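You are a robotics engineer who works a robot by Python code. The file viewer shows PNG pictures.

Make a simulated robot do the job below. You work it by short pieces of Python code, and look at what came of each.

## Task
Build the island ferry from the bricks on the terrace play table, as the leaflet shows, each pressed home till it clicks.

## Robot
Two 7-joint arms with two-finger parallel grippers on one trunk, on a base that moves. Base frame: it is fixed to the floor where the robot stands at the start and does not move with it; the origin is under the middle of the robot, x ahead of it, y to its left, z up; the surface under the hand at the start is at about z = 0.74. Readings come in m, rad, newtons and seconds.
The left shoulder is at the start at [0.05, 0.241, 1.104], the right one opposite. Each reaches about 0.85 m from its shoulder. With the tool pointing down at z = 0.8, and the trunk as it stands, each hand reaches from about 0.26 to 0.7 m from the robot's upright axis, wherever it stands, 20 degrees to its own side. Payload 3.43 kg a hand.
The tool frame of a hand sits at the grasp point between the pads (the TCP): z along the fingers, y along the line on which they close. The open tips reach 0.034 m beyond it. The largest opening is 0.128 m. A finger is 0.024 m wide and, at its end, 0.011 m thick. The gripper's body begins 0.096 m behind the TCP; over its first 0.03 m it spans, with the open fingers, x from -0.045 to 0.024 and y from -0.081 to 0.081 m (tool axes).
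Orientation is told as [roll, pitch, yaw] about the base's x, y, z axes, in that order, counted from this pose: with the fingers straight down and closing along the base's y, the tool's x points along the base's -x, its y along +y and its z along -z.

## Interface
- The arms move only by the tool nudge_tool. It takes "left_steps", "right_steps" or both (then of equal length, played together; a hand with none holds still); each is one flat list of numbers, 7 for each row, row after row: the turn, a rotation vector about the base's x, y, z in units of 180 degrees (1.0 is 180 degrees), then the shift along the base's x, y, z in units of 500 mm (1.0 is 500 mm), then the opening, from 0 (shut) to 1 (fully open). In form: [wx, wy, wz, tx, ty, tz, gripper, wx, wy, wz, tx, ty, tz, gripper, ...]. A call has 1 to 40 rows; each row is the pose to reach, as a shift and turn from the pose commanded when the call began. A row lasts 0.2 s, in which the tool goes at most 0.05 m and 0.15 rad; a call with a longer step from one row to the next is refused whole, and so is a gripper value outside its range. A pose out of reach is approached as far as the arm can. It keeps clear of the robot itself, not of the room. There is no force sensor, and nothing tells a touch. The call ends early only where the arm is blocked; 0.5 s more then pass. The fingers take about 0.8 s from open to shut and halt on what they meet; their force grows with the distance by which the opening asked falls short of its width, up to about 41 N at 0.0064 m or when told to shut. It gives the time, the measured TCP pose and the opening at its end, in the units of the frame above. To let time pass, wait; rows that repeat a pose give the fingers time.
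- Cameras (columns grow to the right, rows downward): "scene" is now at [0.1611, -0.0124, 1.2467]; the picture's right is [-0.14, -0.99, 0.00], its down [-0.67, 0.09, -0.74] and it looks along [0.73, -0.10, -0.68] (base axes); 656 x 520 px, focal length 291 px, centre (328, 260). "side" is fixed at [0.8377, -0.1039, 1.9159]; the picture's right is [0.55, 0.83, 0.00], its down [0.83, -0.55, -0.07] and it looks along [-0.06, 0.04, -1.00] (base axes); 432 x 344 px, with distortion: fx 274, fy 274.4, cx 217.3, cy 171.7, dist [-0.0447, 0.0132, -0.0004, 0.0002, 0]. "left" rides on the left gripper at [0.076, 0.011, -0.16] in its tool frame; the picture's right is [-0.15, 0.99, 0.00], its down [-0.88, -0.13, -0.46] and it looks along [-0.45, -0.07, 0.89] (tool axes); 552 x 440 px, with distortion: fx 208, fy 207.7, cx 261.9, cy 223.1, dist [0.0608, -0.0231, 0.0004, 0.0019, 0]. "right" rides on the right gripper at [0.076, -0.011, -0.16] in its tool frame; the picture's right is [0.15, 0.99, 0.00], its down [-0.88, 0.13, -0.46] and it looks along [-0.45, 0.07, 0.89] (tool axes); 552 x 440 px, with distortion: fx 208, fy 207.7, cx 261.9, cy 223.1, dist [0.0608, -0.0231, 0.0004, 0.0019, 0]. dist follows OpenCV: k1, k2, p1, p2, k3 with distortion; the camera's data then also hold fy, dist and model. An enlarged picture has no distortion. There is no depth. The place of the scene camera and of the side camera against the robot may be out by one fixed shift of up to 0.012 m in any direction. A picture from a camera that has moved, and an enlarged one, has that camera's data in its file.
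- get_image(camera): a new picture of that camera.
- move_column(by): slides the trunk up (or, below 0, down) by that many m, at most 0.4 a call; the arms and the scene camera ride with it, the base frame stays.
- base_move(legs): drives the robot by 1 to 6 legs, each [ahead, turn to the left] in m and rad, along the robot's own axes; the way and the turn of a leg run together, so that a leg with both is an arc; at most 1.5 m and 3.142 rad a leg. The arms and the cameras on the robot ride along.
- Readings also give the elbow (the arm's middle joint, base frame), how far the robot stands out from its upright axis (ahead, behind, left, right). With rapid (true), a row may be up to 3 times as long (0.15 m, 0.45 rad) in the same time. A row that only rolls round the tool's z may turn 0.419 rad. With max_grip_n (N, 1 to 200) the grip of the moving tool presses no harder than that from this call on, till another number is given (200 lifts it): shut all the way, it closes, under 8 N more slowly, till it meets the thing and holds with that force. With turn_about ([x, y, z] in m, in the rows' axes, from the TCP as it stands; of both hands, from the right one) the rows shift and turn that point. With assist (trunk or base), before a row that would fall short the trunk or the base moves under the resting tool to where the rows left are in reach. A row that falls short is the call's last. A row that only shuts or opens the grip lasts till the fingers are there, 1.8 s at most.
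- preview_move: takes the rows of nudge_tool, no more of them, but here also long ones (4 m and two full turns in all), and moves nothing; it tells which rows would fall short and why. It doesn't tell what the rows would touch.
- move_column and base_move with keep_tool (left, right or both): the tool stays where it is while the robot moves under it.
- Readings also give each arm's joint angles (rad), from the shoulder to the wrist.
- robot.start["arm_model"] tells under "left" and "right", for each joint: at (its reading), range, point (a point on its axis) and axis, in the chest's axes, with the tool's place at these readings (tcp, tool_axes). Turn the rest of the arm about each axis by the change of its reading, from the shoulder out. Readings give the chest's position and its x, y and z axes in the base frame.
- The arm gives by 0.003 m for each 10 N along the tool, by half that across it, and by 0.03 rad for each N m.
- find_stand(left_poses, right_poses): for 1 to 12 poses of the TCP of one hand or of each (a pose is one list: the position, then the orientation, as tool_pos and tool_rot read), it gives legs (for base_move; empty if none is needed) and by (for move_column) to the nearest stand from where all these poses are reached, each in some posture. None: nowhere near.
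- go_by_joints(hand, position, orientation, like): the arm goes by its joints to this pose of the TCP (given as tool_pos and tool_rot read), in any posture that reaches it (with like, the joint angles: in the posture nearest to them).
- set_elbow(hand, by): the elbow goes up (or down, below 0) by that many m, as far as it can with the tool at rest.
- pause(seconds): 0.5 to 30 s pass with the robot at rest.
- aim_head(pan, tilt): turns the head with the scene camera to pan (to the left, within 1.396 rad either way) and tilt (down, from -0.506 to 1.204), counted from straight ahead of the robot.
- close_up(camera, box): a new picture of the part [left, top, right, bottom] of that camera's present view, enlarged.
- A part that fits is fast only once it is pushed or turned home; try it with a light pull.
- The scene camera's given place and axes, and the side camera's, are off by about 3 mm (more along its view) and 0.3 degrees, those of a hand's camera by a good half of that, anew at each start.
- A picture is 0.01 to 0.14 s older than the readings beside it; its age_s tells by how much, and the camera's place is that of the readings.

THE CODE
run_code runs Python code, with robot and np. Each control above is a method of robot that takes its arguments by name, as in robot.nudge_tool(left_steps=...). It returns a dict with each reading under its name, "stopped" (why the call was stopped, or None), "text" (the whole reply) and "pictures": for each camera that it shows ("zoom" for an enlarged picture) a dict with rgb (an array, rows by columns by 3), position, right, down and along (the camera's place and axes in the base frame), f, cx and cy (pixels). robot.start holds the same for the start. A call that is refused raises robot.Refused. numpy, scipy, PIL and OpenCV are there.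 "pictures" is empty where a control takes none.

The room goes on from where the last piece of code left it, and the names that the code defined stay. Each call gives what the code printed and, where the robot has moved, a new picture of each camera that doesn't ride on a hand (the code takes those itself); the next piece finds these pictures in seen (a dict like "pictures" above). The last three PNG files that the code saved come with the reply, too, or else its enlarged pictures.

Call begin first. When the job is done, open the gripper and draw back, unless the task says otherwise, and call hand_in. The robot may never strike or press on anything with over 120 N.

Request:
begin()

```text
The code runs in /workdir/runs/start0.
t: 0.0
left_tool_pos: [0.4224, 0.1293, 1.0115]
left_tool_rot: [-0.001, 0.0, 0.002]
left_finger_gap: 0.1281
left_joint angles: [1.808, 0.593, -1.405, 1.789, -1.307, 1.813, -1.895]
left_elbow: [0.3075, 0.3999, 1.1706]
right_tool_pos: [0.3978, -0.1913, 1.0716]
right_tool_rot: [0.0, 0.0, -0.002]
right_finger_gap: 0.1281
right_joint angles: [1.838, 0.733, -1.23, 1.82, -1.22, 2.011, -1.939]
right_elbow: [0.2834, -0.4343, 1.1752]
trunk travel left (down, up): [-0.275, 0.126]
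robot x, y, heading: [-0.0032, -0.002, -0.006]
stands out: [0.466, 0.28, 0.461, 0.503]
chest position: [-0.0003, -0.0006, 1.1045]
chest axes: [[1.0, 0.0, 0.0], [0.0, 1.0, 0.0], [0.0, 0.0, 1.0]]
head pan, tilt: [-0.136, 0.744]
at 0 s; pictures: scene, side
```

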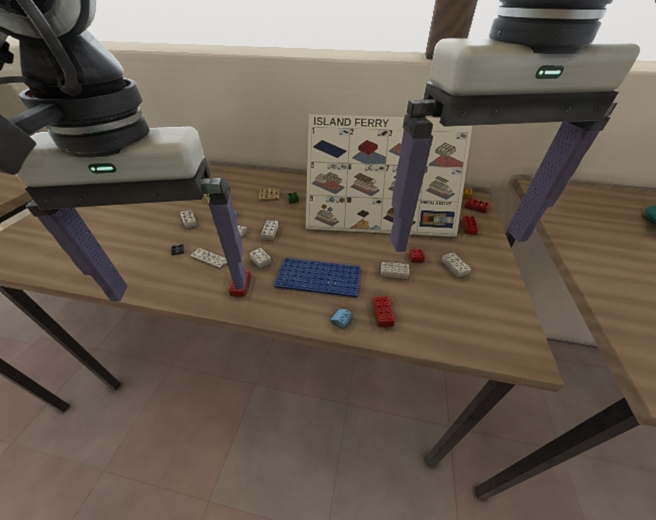

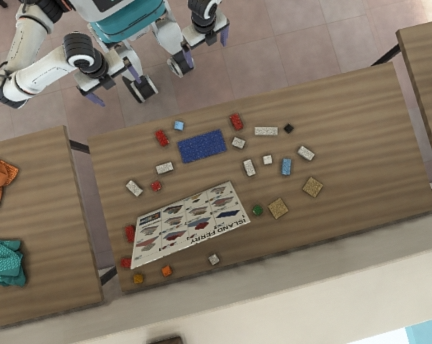

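```python
import os
from PIL import Image
print(os.getcwd())
print(robot.start.keys())
print(robot.start['arm_model'])
def save(p, name):
    Image.fromarray(np.asarray(p['rgb']).astype(np.uint8)).save(name)
r = robot.close_up(camera='scene', box=[295,105,485,245])
print(r['text'])
z=r['pictures']['zoom']
print({k:(v if k!='rgb' else v.shape) for k,v in z.items()})
save(z,'a.png')
r = robot.close_up(camera='side', box=[100,100,340,300])
save(r['pictures']['zoom'],'b.png')
r = robot.get_image(camera='right')
print({k:(v if k!='rgb' else v.shape) for k,v in r['pictures']['right'].items()})
save(r['pictures']['right'],'c.png')
```

```text
/workdir/runs/start0
dict_keys(['stopped', 'text', 't', 'left_tool_pos', 'left_tool_rot', 'left_finger_gap', 'left_joint angles', 'left_elbow', 'right_tool_pos', 'right_tool_rot', 'right_finger_gap', 'right_joint angles', 'right_elbow', 'trunk travel left (down, up)', 'robot x, y, heading', 'stands out', 'chest position', 'chest axes', 'head pan, tilt', 'pictures', 'arm_model'])
{'left': {'at': [1.80729, 0.59324, -1.40586, 1.78896, -1.30795, 1.81287, -1.89613], 'range': [[-1.15192, 2.96706], [-0.40143, 2.56563], [-2.56563, 2.56563], [0.03491, 2.51327], [-2.86234, 2.86234], [-2.00713, 2.00713], [-3.00197, 3.00197]], 'point': [[0.05, 0.1767, 0.0], [0.05, 0.2411, 0.0], [0.125, 0.2931, 0.0181], [0.3098, 0.3981, 0.066], [0.3576, 0.3172, 0.0941], [0.4211, 0.1296, 0.1431], [0.4211, 0.1296, 0.0881]], 'axis': [[0.0, -1.0, 0.0], [-0.2343, 0.0, 0.9722], [-0.8061, -0.559, -0.1943], [0.3204, -0.1362, -0.9374], [-0.3113, 0.9195, -0.24], [0.9472, 0.3207, 0.0], [-0.0001, 0.0002, 1.0]], 'slides': [False, False, False, False, False, False, False], 'tcp': [0.4212, 0.1296, -0.0929], 'tool_axes': [[-1.0, -0.0012, -0.0001], [-0.0012, 1.0, -0.0002], [0.0001, -0.0002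, -1.0]]}, 'right': {'at': [1.83783, 0.73269, -1.22976, 1.82073, -1.22016, 2.00992, -1.93941], 'range': [[-1.15192, 2.96706], [-0.40143, 2.56563], [-2.56563, 2.56563], [0.03491, 2.51327], [-2.86234, 2.86234], [-2.00713, 2.00713], [-3.00197, 3.00197]], 'point': [[0.05, -0.1768, 0.0], [0.05, -0.2412, 0.0], [0.1167, -0.3034, 0.0182], [0.2827, -0.4345, 0.0706], [0.3305, -0.3629, 0.1176], [0.397, -0.1907, 0.2043], [0.397, -0.1907, 0.1493]], 'axis': [[0.0, -1.0, 0.0], [0.2638, 0.0, -0.9646], [0.7171, -0.6688, 0.1961], [-0.4644, -0.2486, 0.85], [0.3262, 0.8443, 0.4251], [-0.9328, 0.3604, 0.0], [0.0, -0.0001, -1.0]], 'slides': [False, False, False, False, False, False, False], 'tcp': [0.397, -0.1907, -0.0317], 'tool_axes': [[-1.0, 0.0, 0.0], [0.0, 1.0, -0.0001], [0.0, -0.0001, -1.0]]}}
3.45 times; it has an f, cx and cy of its own
{'position': array([ 0.1611, -0.0124,  1.2467]), 'right': array([-0.135 , -0.9908,  0.    ]), 'down': array([-0.6712,  0.0915, -0.7356]), 'along': array([ 0.7289, -0.0993, -0.6774]), 'f': 1005.4, 'cx': 113.9, 'cy': 553.5, 'age_s': 0.042, 'rgb': (520, 656, 3)}
{'position': array([ 0.3211, -0.203 ,  1.2315]), 'right': array([-1.474e-01,  9.890e-01,  2.000e-04]), 'down': array([0.8802, 0.1311, 0.4561]), 'along': array([ 0.4511,  0.0674, -0.8899]), 'f': 208.0, 'cx': 261.9, 'cy': 223.1, 'fy': 207.7, 'dist': array([ 0.0608, -0.0231,  0.0004,  0.0019,  0.    ]), 'model': 'radial', 'age_s': 0.022, 'rgb': (440, 552, 3)}
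at 0 s; pictures: a.png, b.png, c.png
```

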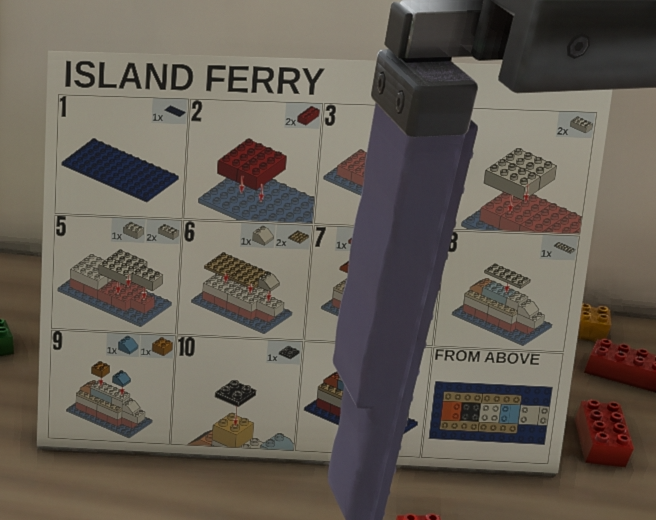

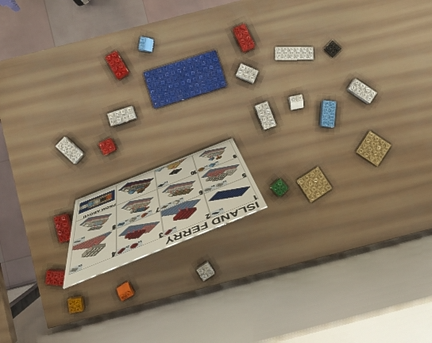

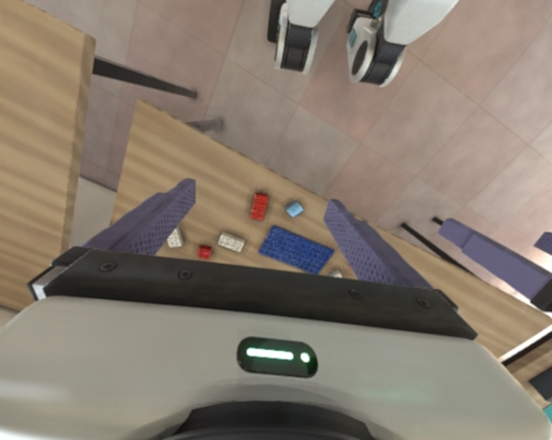

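```python
from scipy.spatial.transform import Rotation as R
import cv2, time
last = robot.start
def rows_lin(dp, n, g=1.0, rv=(0,0,0)):
    out=[]
    for i in range(1,n+1):
        f=i/n
        out+= list(np.array(rv)*f/np.pi)+list(np.array(dp)*f/0.5)+[g]
    return out
r=robot.nudge_tool(left_steps=rows_lin([-0.03,0.17,0.03],6), right_steps=rows_lin([-0.03,-0.17,0.0],6))
print(r['text'])
r = robot.close_up(camera='scene', box=[295,105,485,245])
save(r['pictures']['zoom'],'a.png')
```

```text
t: 1.7
left_tool_pos: [0.3921, 0.298, 1.0405]
left_tool_rot: [-0.005, -0.002, 0.001]
left_finger_gap: 0.1281
left_joint angles: [1.972, 1.08, -1.489, 1.902, -1.234, 1.911, -2.251]
left_elbow: [0.1985, 0.5028, 1.1688]
right_tool_pos: [0.3655, -0.3629, 1.0715]
right_tool_rot: [0.003, 0.001, 0.001]
right_finger_gap: 0.1281
right_joint angles: [2.169, 1.225, -1.602, 1.862, -1.197, 2.012, -2.424]
right_elbow: [0.1555, -0.5268, 1.1717]
left joints allow a turn about the tool's z of: [0.698, -5.411]
right joints allow a turn about the tool's z of: [5.411, -0.524]
trunk travel left (down, up): [-0.275, 0.126]
robot x, y, heading: [-0.0032, -0.002, -0.006]
stands out: [0.439, 0.28, 0.569, 0.588]
chest position: [-0.0003, -0.0007, 1.1049]
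chest axes: [[1.0, 0.0, 0.0], [0.0, 1.0, 0.0001], [0.0, -0.0001, 1.0]]
head pan, tilt: [-0.136, 0.744]
at 2 s; pictures: scene, side, a.png
```

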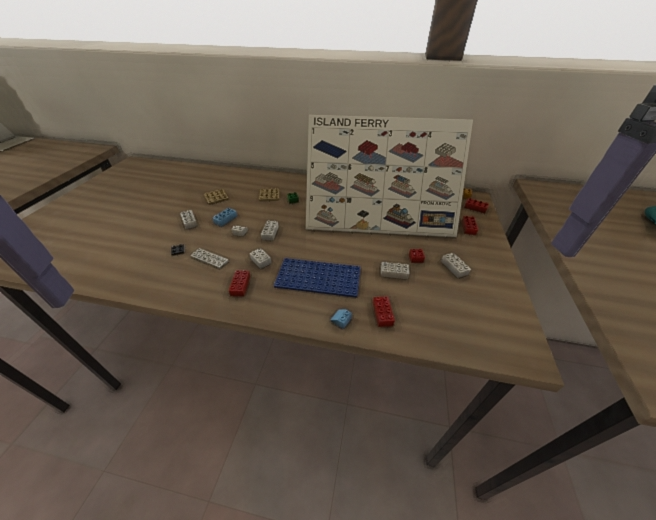

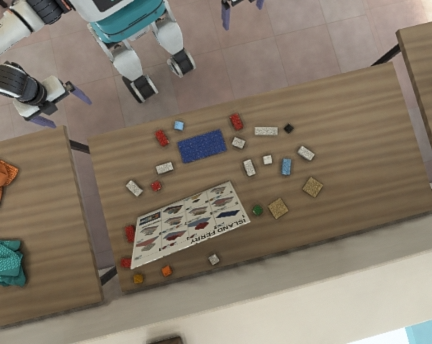

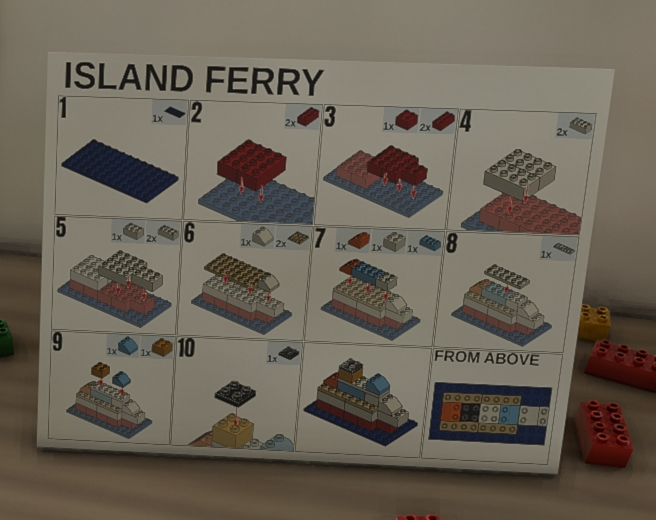

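```python
def zoom(cam, box, name=None, up=1):
    r = robot.close_up(camera=cam, box=[float(b) for b in box])
    z=r['pictures']['zoom']
    if name:
        im=Image.fromarray(z['rgb'].astype(np.uint8))
        if up!=1: im=im.resize((int(im.width*up),int(im.height*up)),Image.LANCZOS)
        im.save(name)
    return z
zoom('scene',[305,122,395,193],'a.png',2)
zoom('scene',[380,125,470,196],'b.png',2)
zoom('scene',[305,162,395,233],'c.png',2)
```

```text
at 2 s; pictures: a.png, b.png, c.png
```

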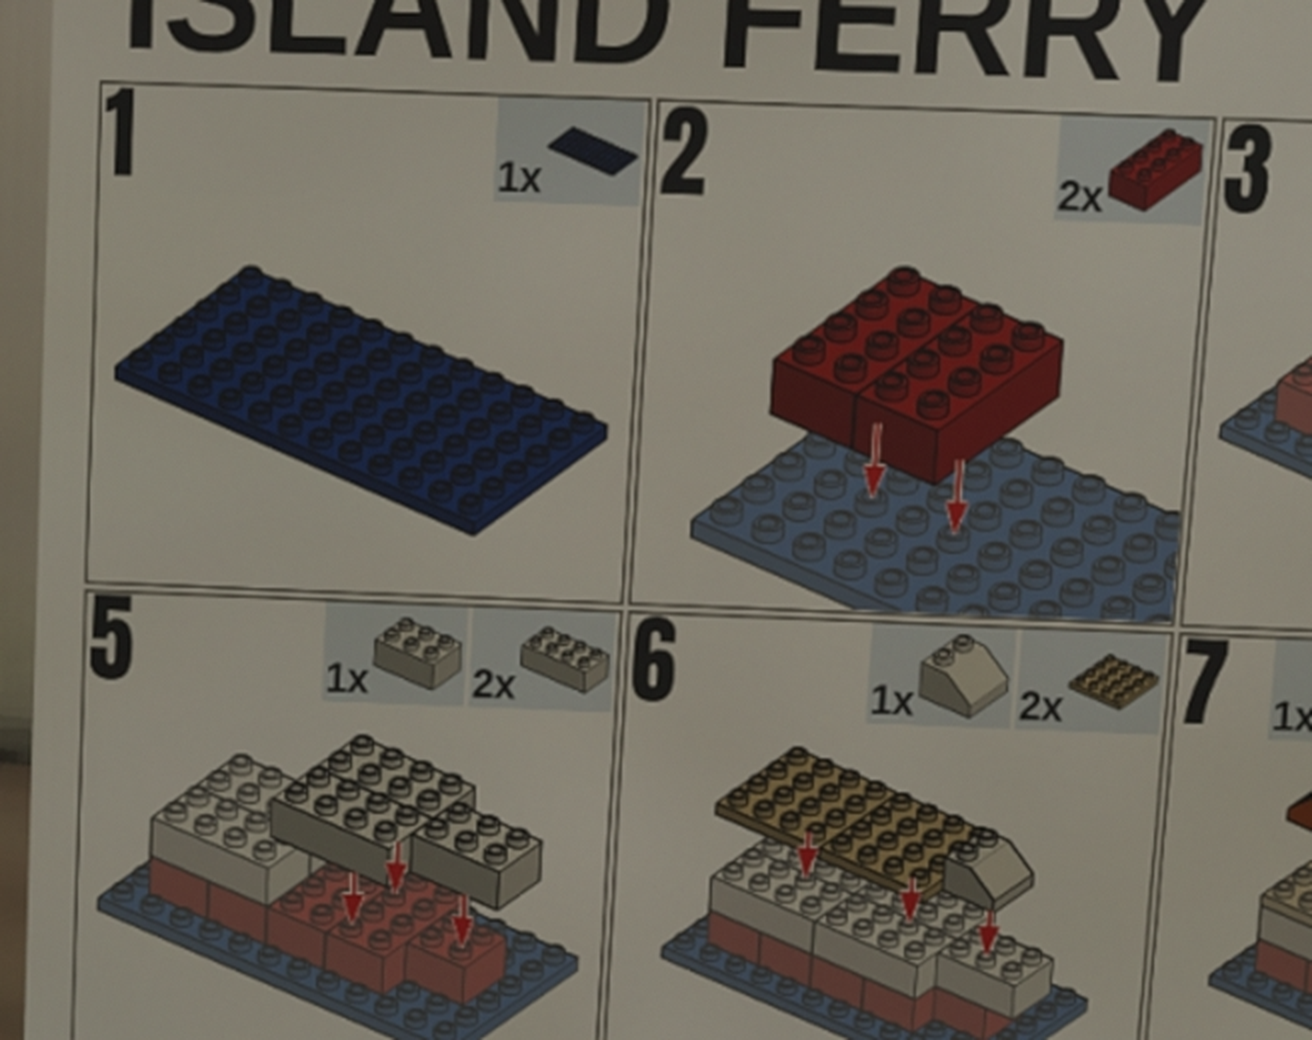

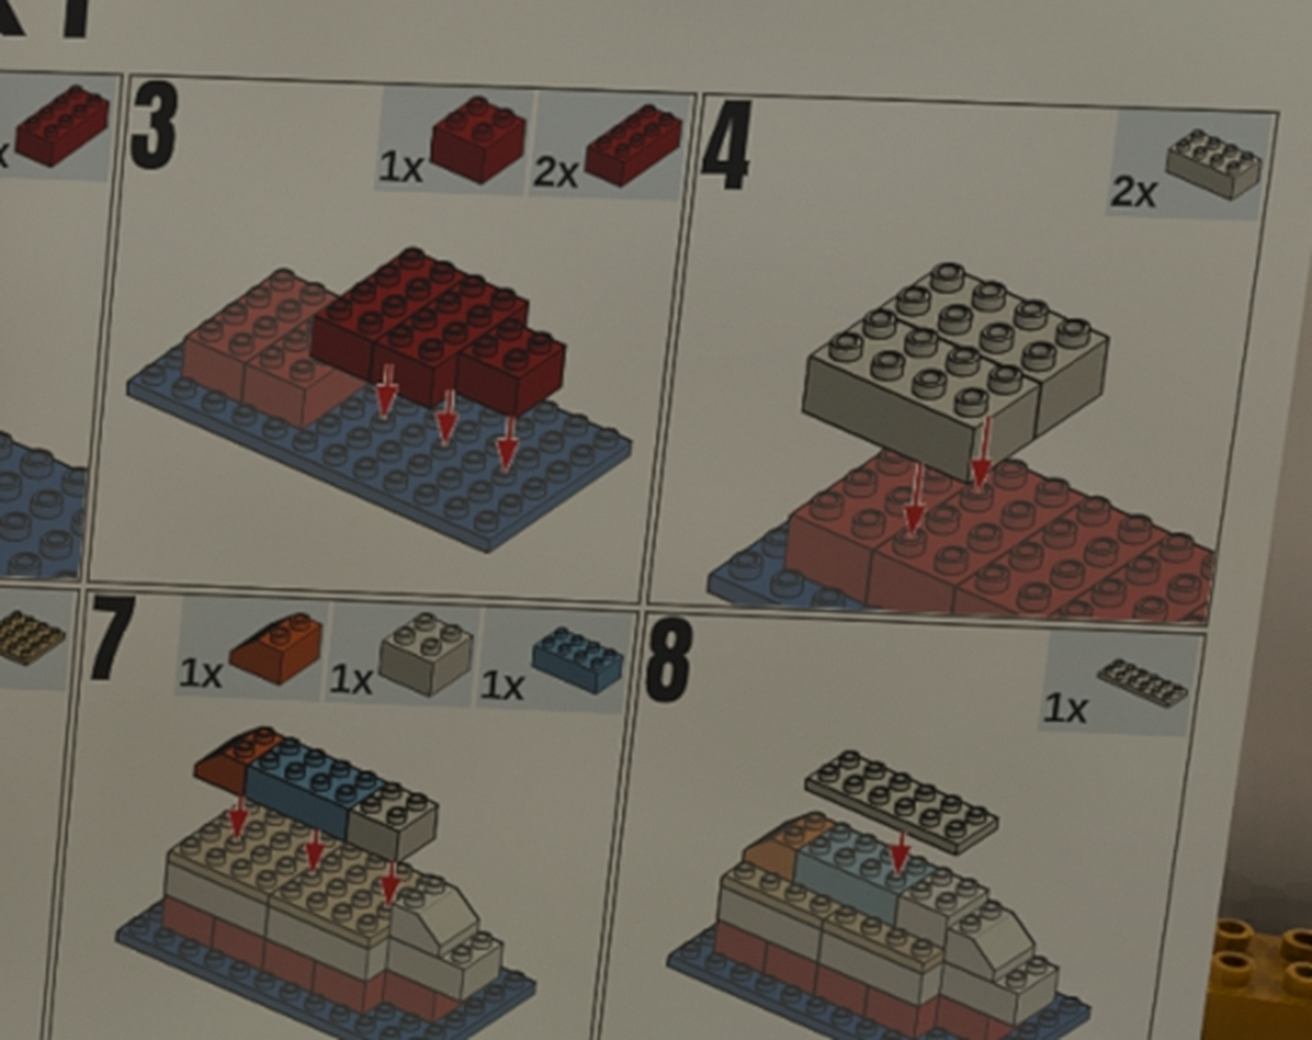

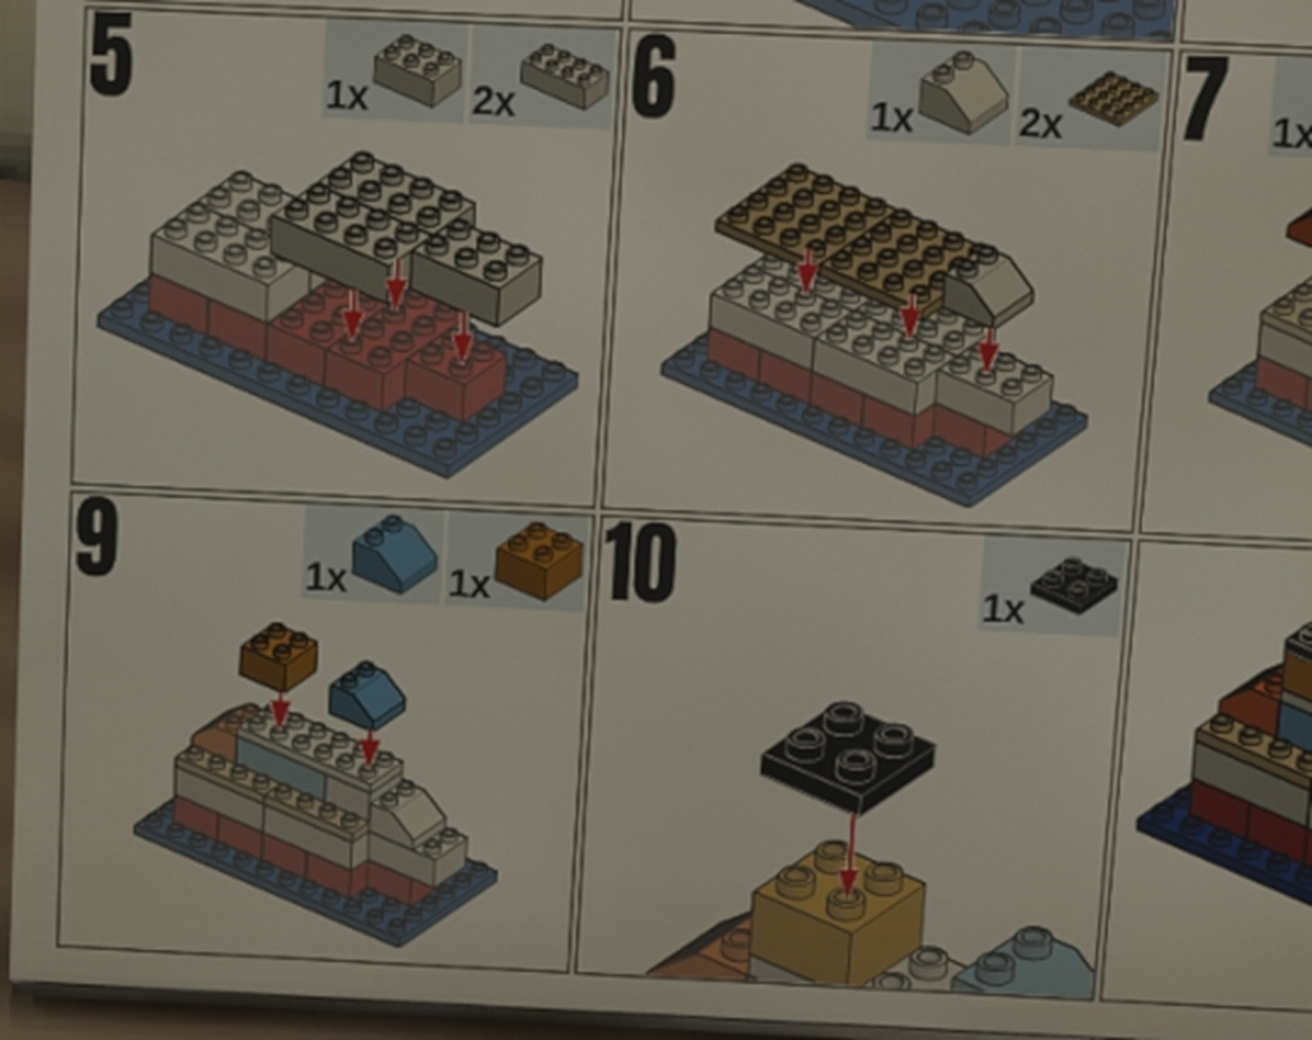

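```python
zoom('scene',[380,182,460,245],'a.png',2)
zoom('scene',[165,180,325,306],'b.png',2)
zoom('scene',[325,180,505,335],'c.png',2)
```

```text
at 2 s; pictures: a.png, b.png, c.png
```

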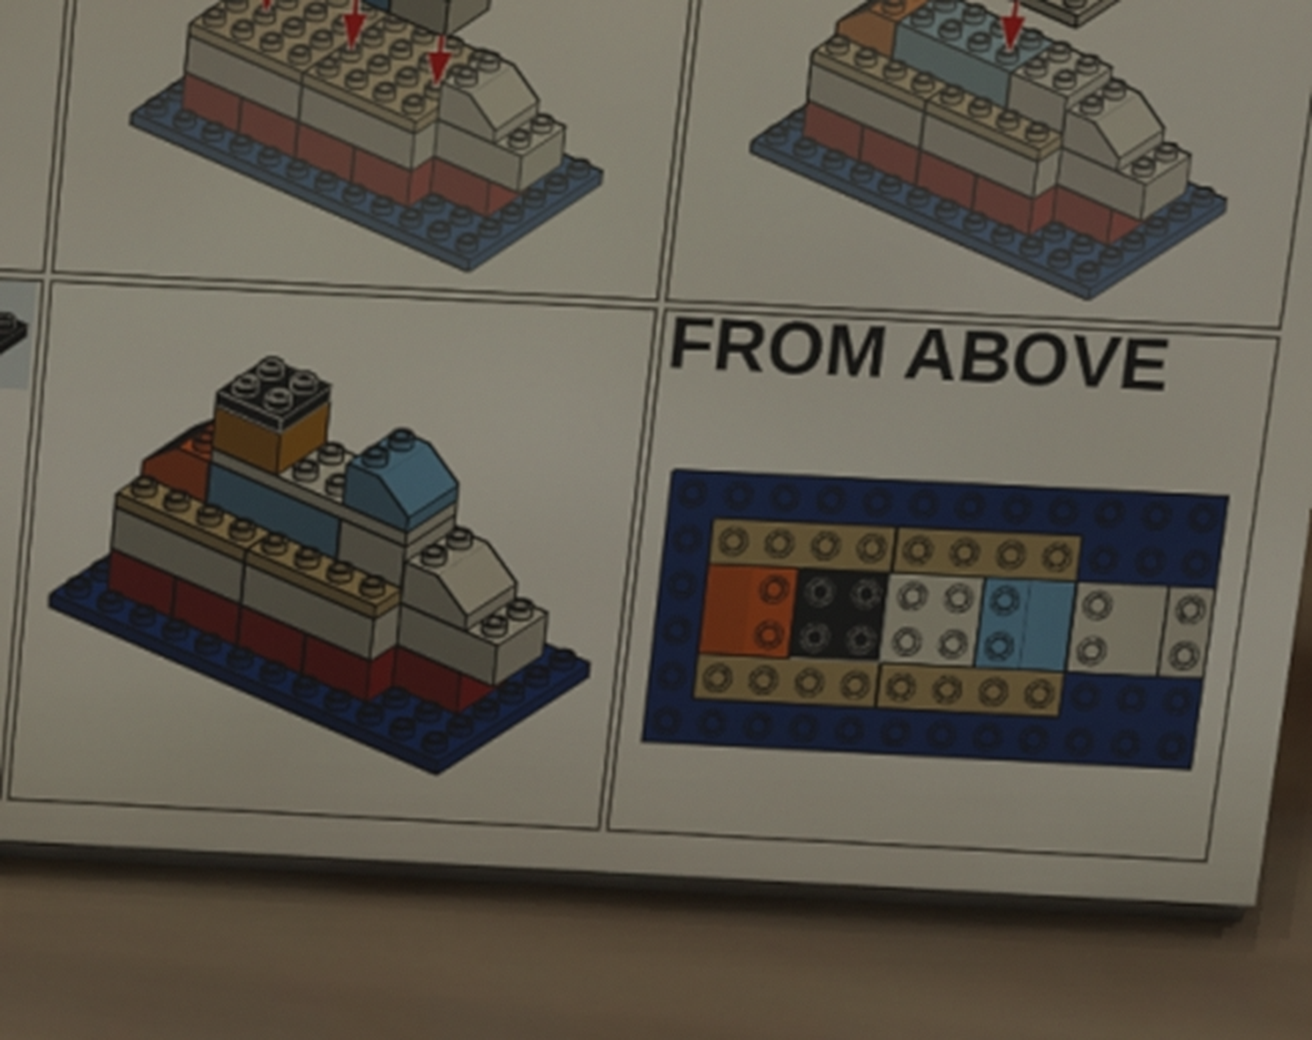

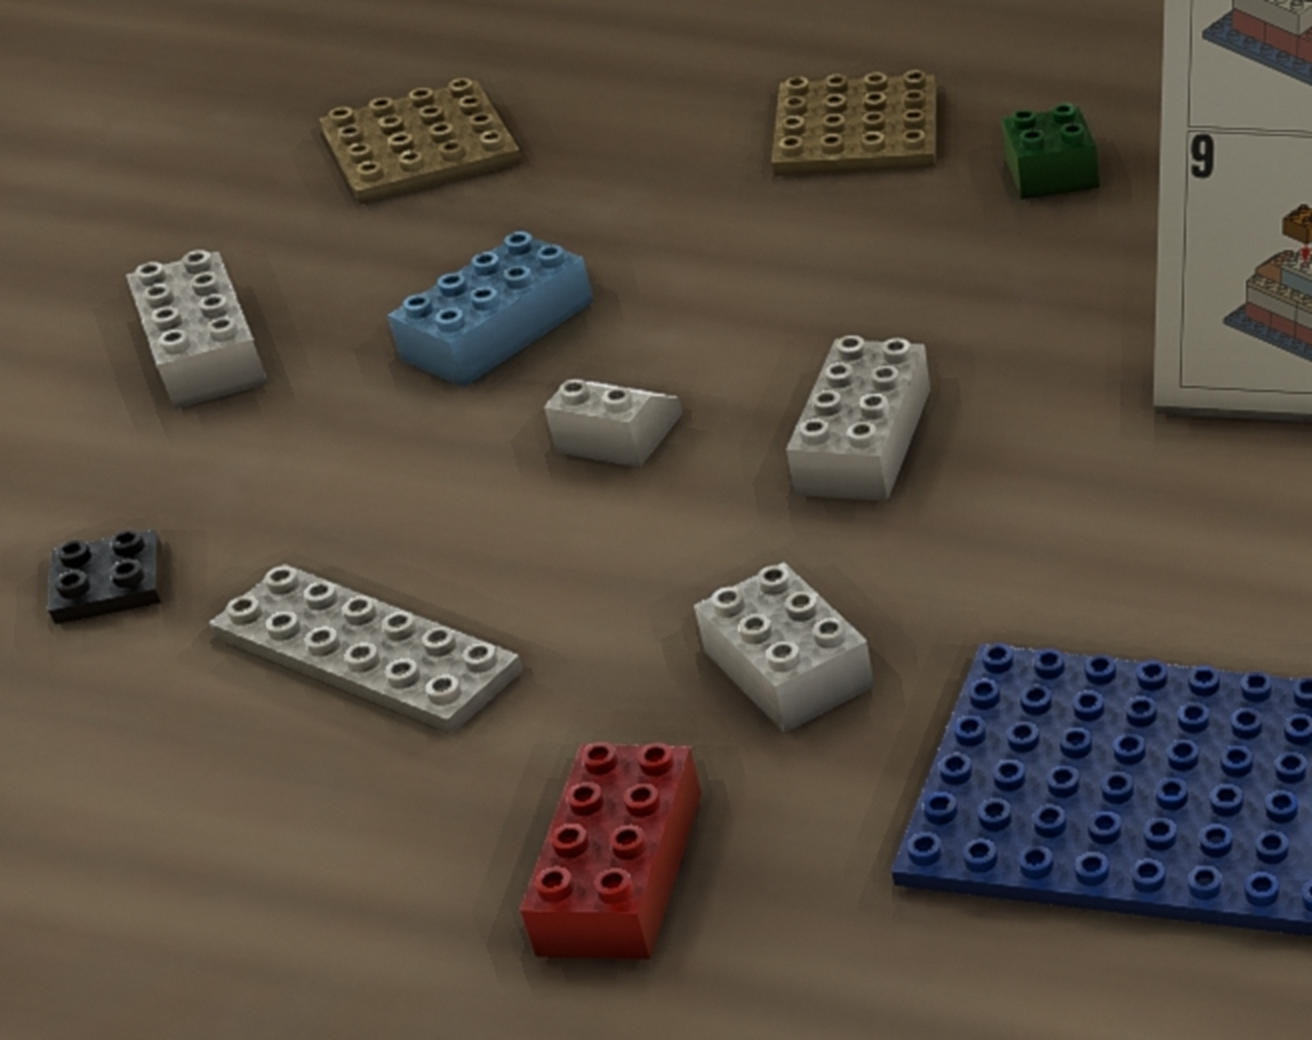

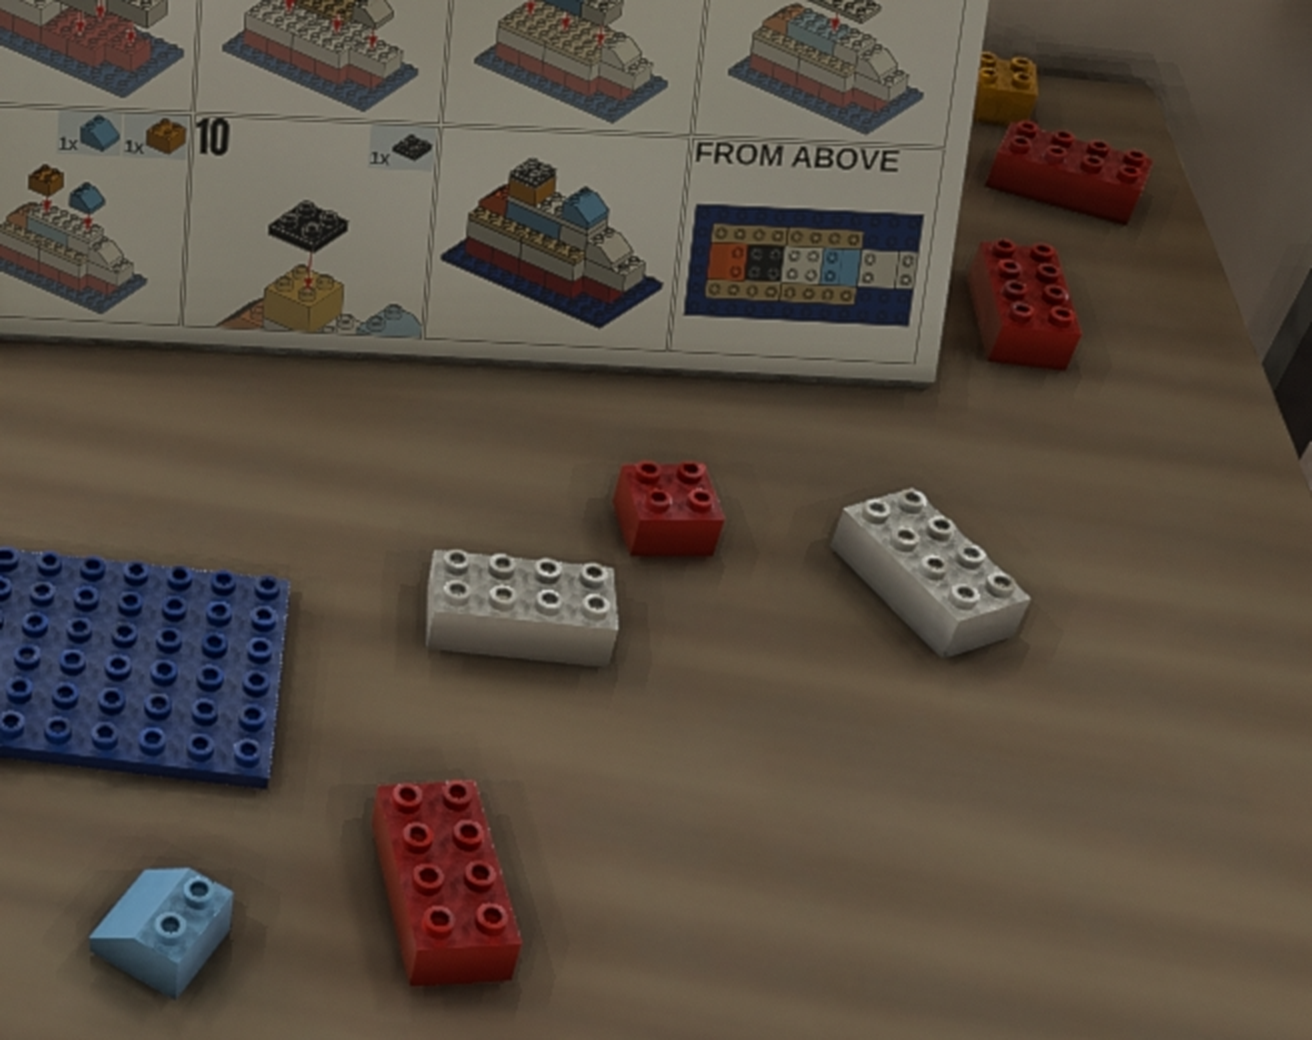

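```python
def cam_R(p): return np.array([p['right'],p['down'],p['along']],float).T
def ray(p,uv):
    uv=np.atleast_2d(np.array(uv,float))
    fy=p.get('fy',p['f'])
    if 'dist' in p and p['dist'] is not None and np.any(p['dist']):
        K=np.array([[p['f'],0,p['cx']],[0,fy,p['cy']],[0,0,1.]])
        n=cv2.undistortPoints(uv.reshape(-1,1,2),K,np.array(p['dist'],float)).reshape(-1,2)
    else:
        n=np.c_[(uv[:,0]-p['cx'])/p['f'],(uv[:,1]-p['cy'])/fy]
    d=np.c_[n,np.ones(len(n))]@cam_R(p).T
    return d
def back(p,uv,z):
    d=ray(p,uv); o=np.array(p['position'])
    return o+d*((z-o[2])/d[:,2])[:,None]
def proj(p,X):
    X=np.atleast_2d(X); c=(X-np.array(p['position']))@cam_R(p)
    fy=p.get('fy',p['f'])
    if 'dist' in p and p['dist'] is not None and np.any(p['dist']):
        K=np.array([[p['f'],0,p['cx']],[0,fy,p['cy']],[0,0,1.]])
        return cv2.projectPoints(c,np.zeros(3),np.zeros(3),K,np.array(p['dist'],float))[0].reshape(-1,2)
    return np.c_[p['f']*c[:,0]/c[:,2]+p['cx'],fy*c[:,1]/c[:,2]+p['cy']]
S=seen['side']; C=seen['scene']
pts={'plate':(202,146),'redA':(236,121),'redB':(162,137),'lbslope':(179,126),'w1':(164,168),'w2':(134,187),'red22':(156,186),'w23':(238,143),'wplate':(266,131),'black':(289,128),'w3':(249,168),'wslope':(267,159),'lb24':(287,167),'w4':(306,153),'tan1':(313,187),'tan2':(278,207),'green':(257,211),'w22':(214,259),'oslope':(167,271),'yellow':(138,279),'redC':(131,233),'redD':(125,263)}
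for k,v in pts.items(): print(k,back(S,v,0.755).round(3))
print('table',back(S,[(88,139),(397,62),(122,294),(431,212)],0.74).round(3))
print('leaflet bottom',back(S,[(137,218),(230,181)],0.74).round(3), back(C,[(307,229),(458,237)],0.74).round(3))
for z in (0.9,0.95,1.0): print(z,'top',back(S,[(131,268),(250,222)],z).round(3), back(C,[(473,120),(309,115)],z).round(3))
print(back(C,[(318,277)],0.748))
zoom('side',[105,205,225,300],'a.png',2)
zoom('side',[150,105,250,185],'b.png',2)
```

```text
plate [[ 0.645 -0.054  0.755]]
redA [[0.635 0.127 0.755]]
redB [[ 0.517 -0.176  0.755]]
lbslope [[ 0.517 -0.089  0.755]]
w1 [[ 0.634 -0.241  0.755]]
w2 [[ 0.631 -0.392  0.755]]
red22 [[ 0.679 -0.311  0.755]]
w23 [[0.719 0.081 0.755]]
wplate [[0.742 0.211 0.755]]
black [[0.786 0.301 0.755]]
w3 [[0.834 0.06  0.755]]
wslope [[0.845 0.146 0.755]]
lb24 [[0.92  0.198 0.755]]
w4 [[0.916 0.3   0.755]]
tan1 [[1.052 0.243 0.755]]
tan2 [[1.039 0.07  0.755]]
green [[ 1.003 -0.013  0.755]]
w22 [[ 1.069 -0.274  0.755]]
oslope [[ 1.002 -0.465  0.755]]
yellow [[ 0.963 -0.585  0.755]]
redC [[ 0.787 -0.506  0.755]]
redD [[ 0.878 -0.595  0.755]]
table [[ 0.339 -0.453  0.74 ]
 [ 0.807  0.891  0.74 ]
 [ 0.981 -0.683  0.74 ]
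 [ 1.434  0.619  0.74 ]]
leaflet bottom [[ 0.747 -0.456  0.74 ]
 [ 0.835 -0.037  0.74 ]] [[ 0.847 -0.044  0.74 ]
 [ 0.752 -0.462  0.74 ]]
0.9 top [[ 0.9   -0.525  0.9  ]
 [ 1.002 -0.068  0.9  ]] [[ 1.217 -0.695  0.9  ]
 [ 1.358 -0.102  0.9  ]]
0.95 top [[ 0.897 -0.504  0.95 ]
 [ 0.993 -0.07   0.95 ]] [[ 1.065 -0.597  0.95 ]
 [ 1.185 -0.089  0.95 ]]
1.0 top [[ 0.894 -0.484  1.   ]
 [ 0.985 -0.072  1.   ]] [[ 0.913 -0.499  1.   ]
 [ 1.013 -0.076  1.   ]]
[[ 0.64226287 -0.05403143  0.748     ]]
at 2 s; pictures: a.png, b.png
```

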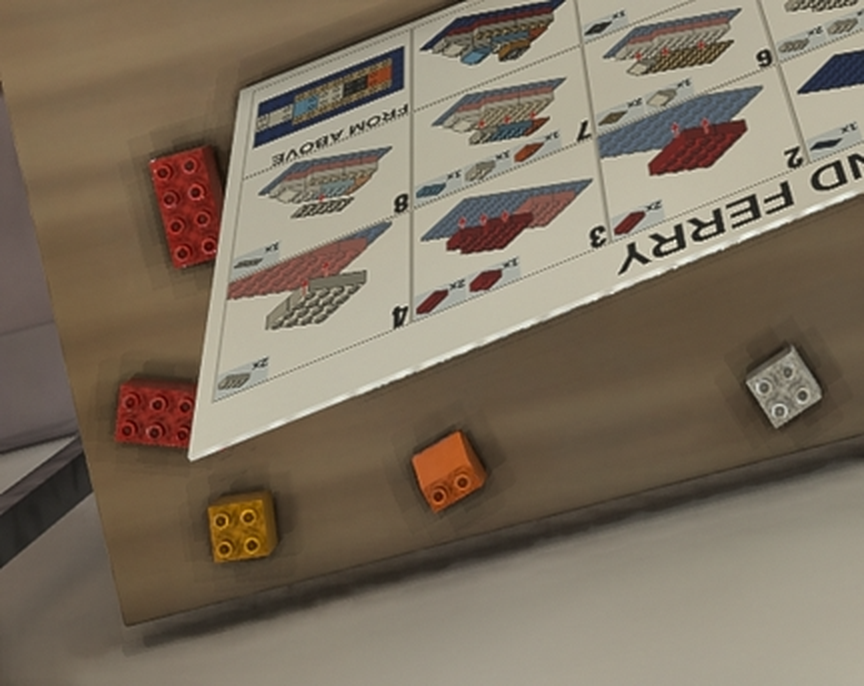

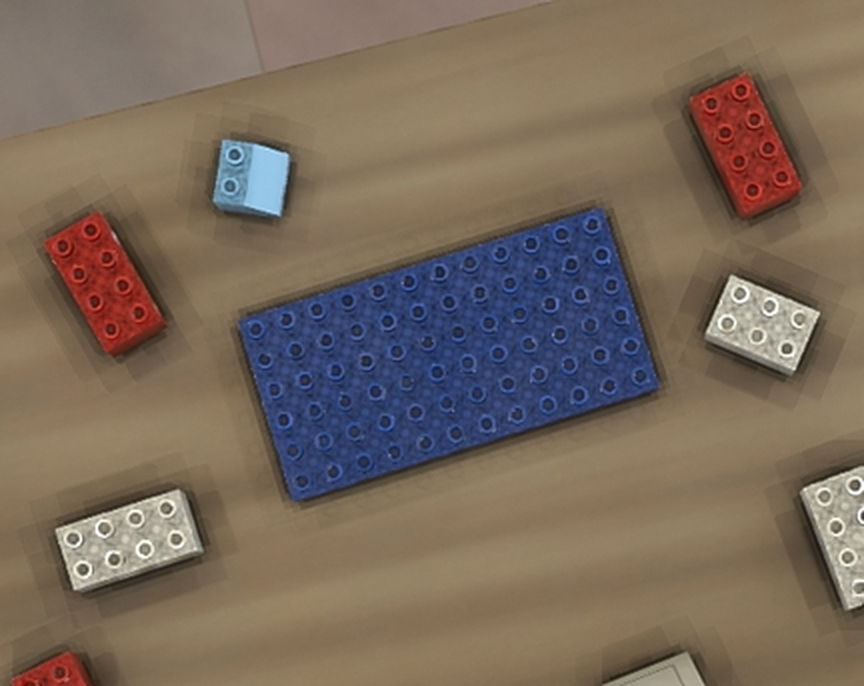

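```python
def tri(obs):
    A=np.zeros((3,3)); b=np.zeros(3)
    for p,uv in obs:
        d=ray(p,uv)[0]; d/=np.linalg.norm(d); M=np.eye(3)-np.outer(d,d)
        A+=M; b+=M@np.array(p['position'])
    X=np.linalg.solve(A,b)
    return X,[np.round(proj(p,X)[0]-uv,1) for p,uv in obs]
print(tri([(S,(131.4,268.6)),(C,(473,120))]),tri([(S,(250,222)),(C,(309,115))]))
zoom('side',[0,0,280,223],'a.png',2)
zoom('side',[60,170,280,344],'b.png',2)
for nm,P in [('w22',[1.069,-0.274,0.777]),('os',[1.002,-0.465,0.777]),('ye',[0.963,-0.585,0.777]),('tan1',[1.052,0.243,0.777])]:
    for side in ('left','right'):
        try:
            r=robot.find_stand(**{side+'_poses':[P+[0,0,-0.33]]})
            print(nm,side,r['text'])
        except Exception as e: print(nm,side,e)
```

```text
(array([ 0.89495625, -0.48404688,  1.00530385]), [array([-0.9,  0.2]), array([-1.2,  0.3])]) (array([ 0.98392366, -0.07303307,  1.00847215]), [array([-0.3,  0.1]), array([-0.4, -0. ])])
w22 left legs: None
by: None
w22 right legs: [[0.3, 0.0], [0.0, 1.047]]
by: -0.2
os left legs: None
by: None
os right legs: None
by: None
ye left legs: None
by: None
ye right legs: None
by: None
tan1 left legs: [[0.0, 0.675], [0.4802, 0.0], [0.0, -1.723]]
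by: 0.0
tan1 right legs: [[0.0, 0.675], [0.4802, 0.0], [0.0, 0.372]]
by: 0.0
at 2 s; pictures: scene, side, a.png, b.png
```

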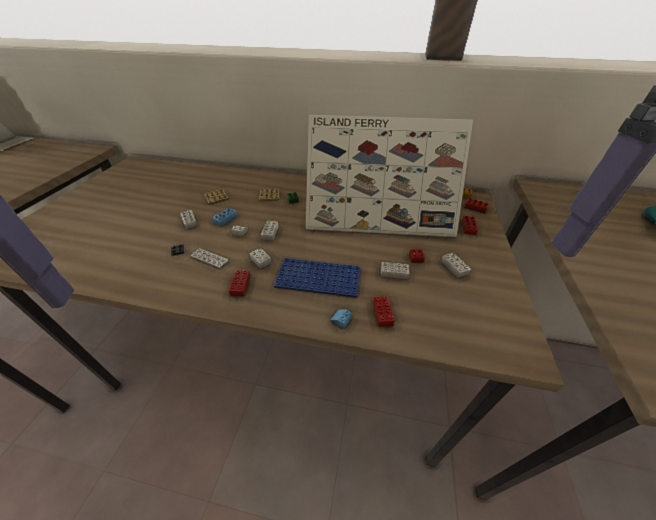

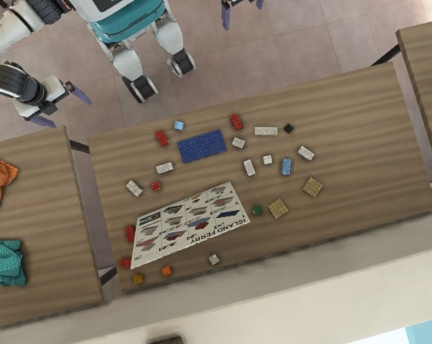

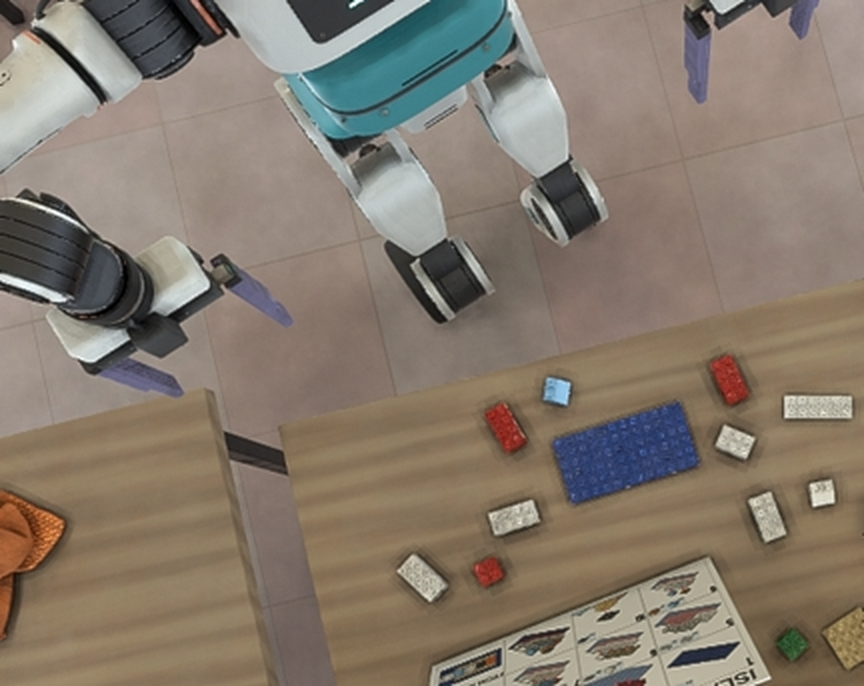

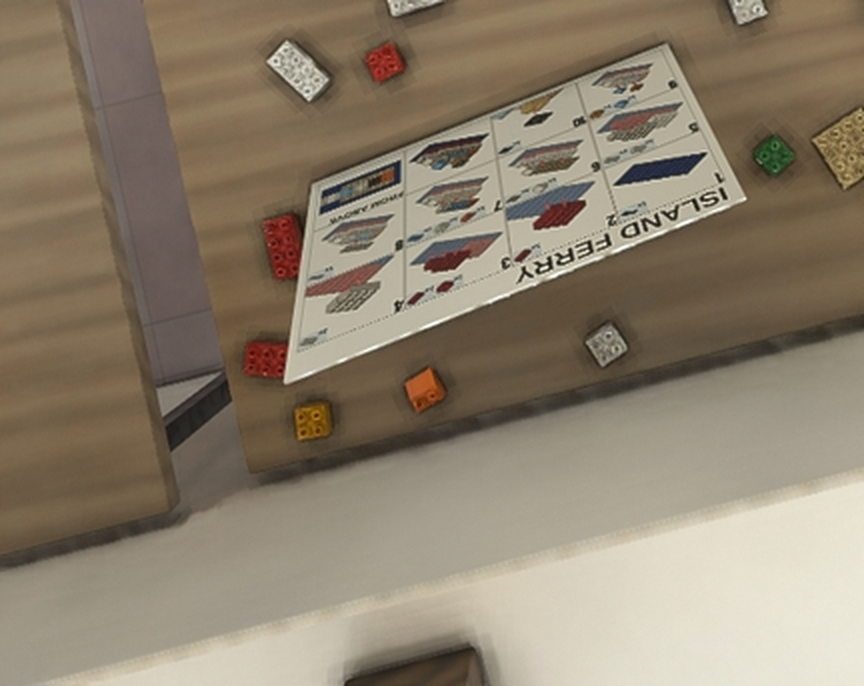

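```python
print('wheels',back(S,[(143,103),(190,75)],0.1).round(3))
for z in (0.6,0.7,0.8,0.9): print(z,back(S,[(110,44),(165,20),(135,37)],z).round(3))
zc=zoom('scene',[380,20,540,147],'a.png',1.5)
r=robot.get_image(camera='right'); save(r['pictures']['right'],'b.png')
r=robot.get_image(camera='left'); save(r['pictures']['left'],'c.png')
import sys; print(sys.version, os.cpu_count())
```

```text
wheels [[ 0.067 -0.199  0.1  ]
 [ 0.081  0.174  0.1  ]]
0.6 [[-0.073 -0.15   0.6  ]
 [-0.024  0.15   0.6  ]
 [-0.033 -0.025  0.6  ]]
0.7 [[-0.004 -0.146  0.7  ]
 [ 0.041  0.13   0.7  ]
 [ 0.033 -0.031  0.7  ]]
0.8 [[ 0.066 -0.143  0.8  ]
 [ 0.107  0.111  0.8  ]
 [ 0.1   -0.037  0.8  ]]
0.9 [[ 0.135 -0.139  0.9  ]
 [ 0.172  0.092  0.9  ]
 [ 0.166 -0.043  0.9  ]]
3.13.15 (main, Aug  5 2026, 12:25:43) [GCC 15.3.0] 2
at 2 s; pictures: a.png, b.png, c.png
```

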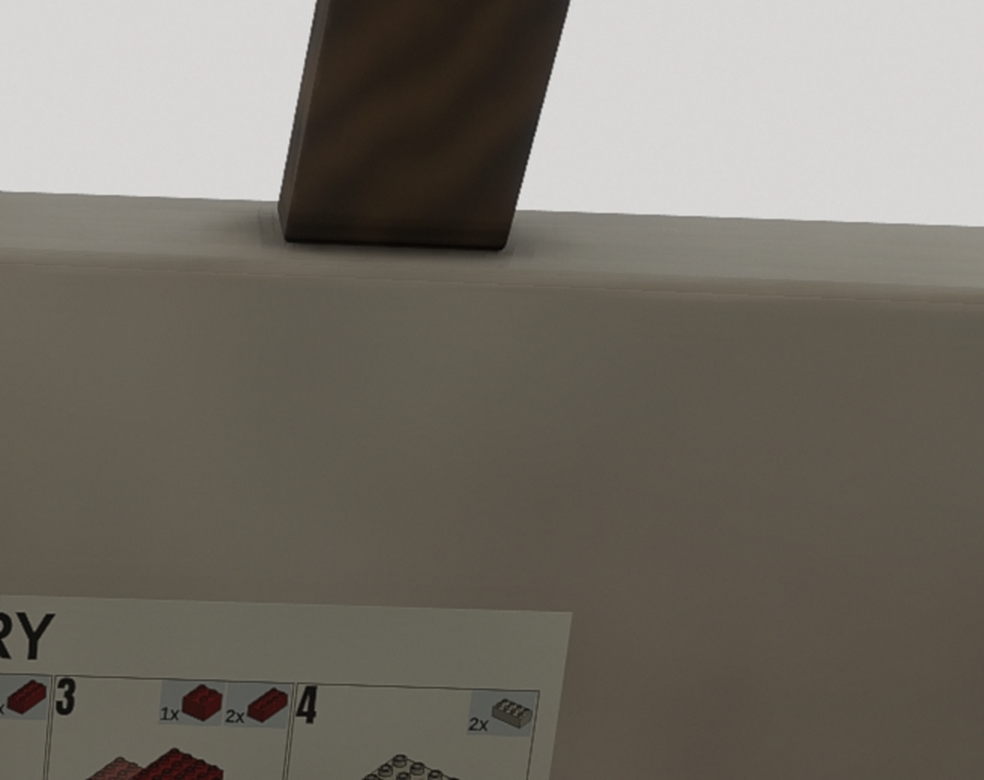

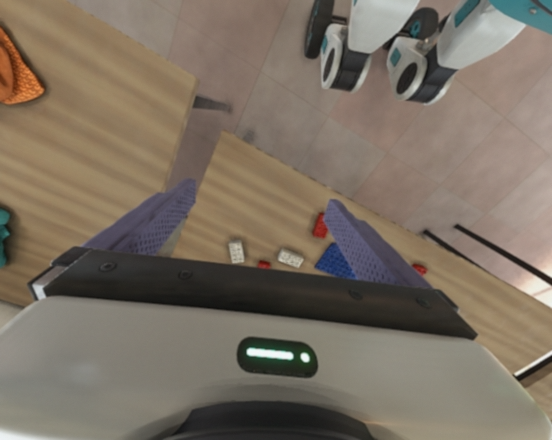

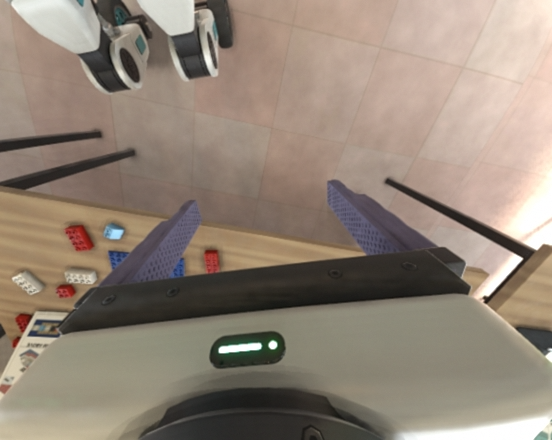

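```python
zs=zoom('side',[60,170,280,344])
def plane(p,a,b):
    d=ray(p,[a,b]); n=np.cross(d[0],d[1]); n/=np.linalg.norm(n); return n,n@np.array(p['position'])
n1,c1=plane(zc,(0,262/1.5),(984/1.5,300/1.5)); n2,c2=plane(zs,(20,343),(432,239))
for y in (-0.6,-0.3,0):
    X=np.linalg.solve(np.array([n1,n2,[0,1,0]]),[c1,c2,y]); print(X, X@[0.944,-0.329,0])
pr=robot.get_image(camera='right')['pictures']['right']; pl=robot.get_image(camera='left')['pictures']['left']
print('kneeR',tri([(pr,(345,72)),(pl,(112,68)),(S,(144,88))]))
print('kneeR?',tri([(pr,(345,72)),(S,(144,88))]))
print('kneeL',tri([(pr,(428,88)),(S,(182,64))]))
AM=robot.start['arm_model']
def fk(side,q,chest=(0,0,0),Rc=np.eye(3)):
    m=AM[side]; Rm=np.eye(3); t=np.zeros(3); pts=[]
    for i in range(7):
        p=np.array(m['point'][i]); a=np.array(m['axis'][i]); a=a/np.linalg.norm(a)
        pts.append(Rm@p+t)
        Ri=R.from_rotvec(a*(q[i]-m['at'][i])).as_matrix()
        t=Rm@(p-Ri@p)+t; Rm=Rm@Ri
    tcp=Rm@np.array(m['tcp'])+t; Rt=Rm@np.array(m['tool_axes']).T
    return np.array(chest)+Rc@tcp, Rc@Rt, np.array(chest)+np.array(pts)@Rc.T
r=robot.pause(seconds=0.5); last=r
for s in ('left','right'):
    print(fk(s,r[s+'_joint angles'],r['chest position'])[0], r[s+'_tool_pos'])
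print(r['text'])
```

```text
[ 1.01838524 -0.6         1.09755856] 1.1587556628050384
[ 1.12626436 -0.3         1.09802222] 1.1618935568958417
[1.23414349 0.         1.09848588] 1.165031450986645
kneeR (array([ 0.12974562, -0.12950245,  0.40463734]), [array([ 0.7, -2.3]), array([-0.3,  1.1]), array([0.7, 0.3])])
kneeR? (array([ 0.13697213, -0.13310214,  0.4230597 ]), [array([ 0.9, -0.8]), array([-0. ,  0.5])])
kneeL (array([0.150701  , 0.1176149 , 0.45512422]), [array([-0.3,  0.2]), array([ 0. , -0.1])])
[0.39071836 0.29844388 1.04110113] [0.3916, 0.2985, 1.0402]
[ 0.36646834 -0.36324263  1.07369086] [0.3658, -0.3626, 1.072]
t: 2.2
left_tool_pos: [0.3916, 0.2985, 1.0402]
left_tool_rot: [0.0, 0.001, 0.003]
left_finger_gap: 0.1281
left_joint angles: [1.972, 1.08, -1.489, 1.904, -1.234, 1.913, -2.25]
left_elbow: [0.1985, 0.5028, 1.1688]
right_tool_pos: [0.3658, -0.3626, 1.072]
right_tool_rot: [-0.001, -0.001, 0.0]
right_finger_gap: 0.1281
right_joint angles: [2.169, 1.222, -1.6, 1.861, -1.197, 2.014, -2.421]
right_elbow: [0.154, -0.5255, 1.175]
trunk travel left (down, up): [-0.275, 0.126]
robot x, y, heading: [-0.0032, -0.002, -0.006]
stands out: [0.439, 0.28, 0.569, 0.588]
chest position: [-0.0003, -0.0006, 1.1048]
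chest axes: [[1.0, 0.0, 0.0], [0.0, 1.0, 0.0], [0.0, 0.0, 1.0]]
head pan, tilt: [-0.136, 0.744]
at 2 s; pictures: scene, side, 030_zoom.png
```

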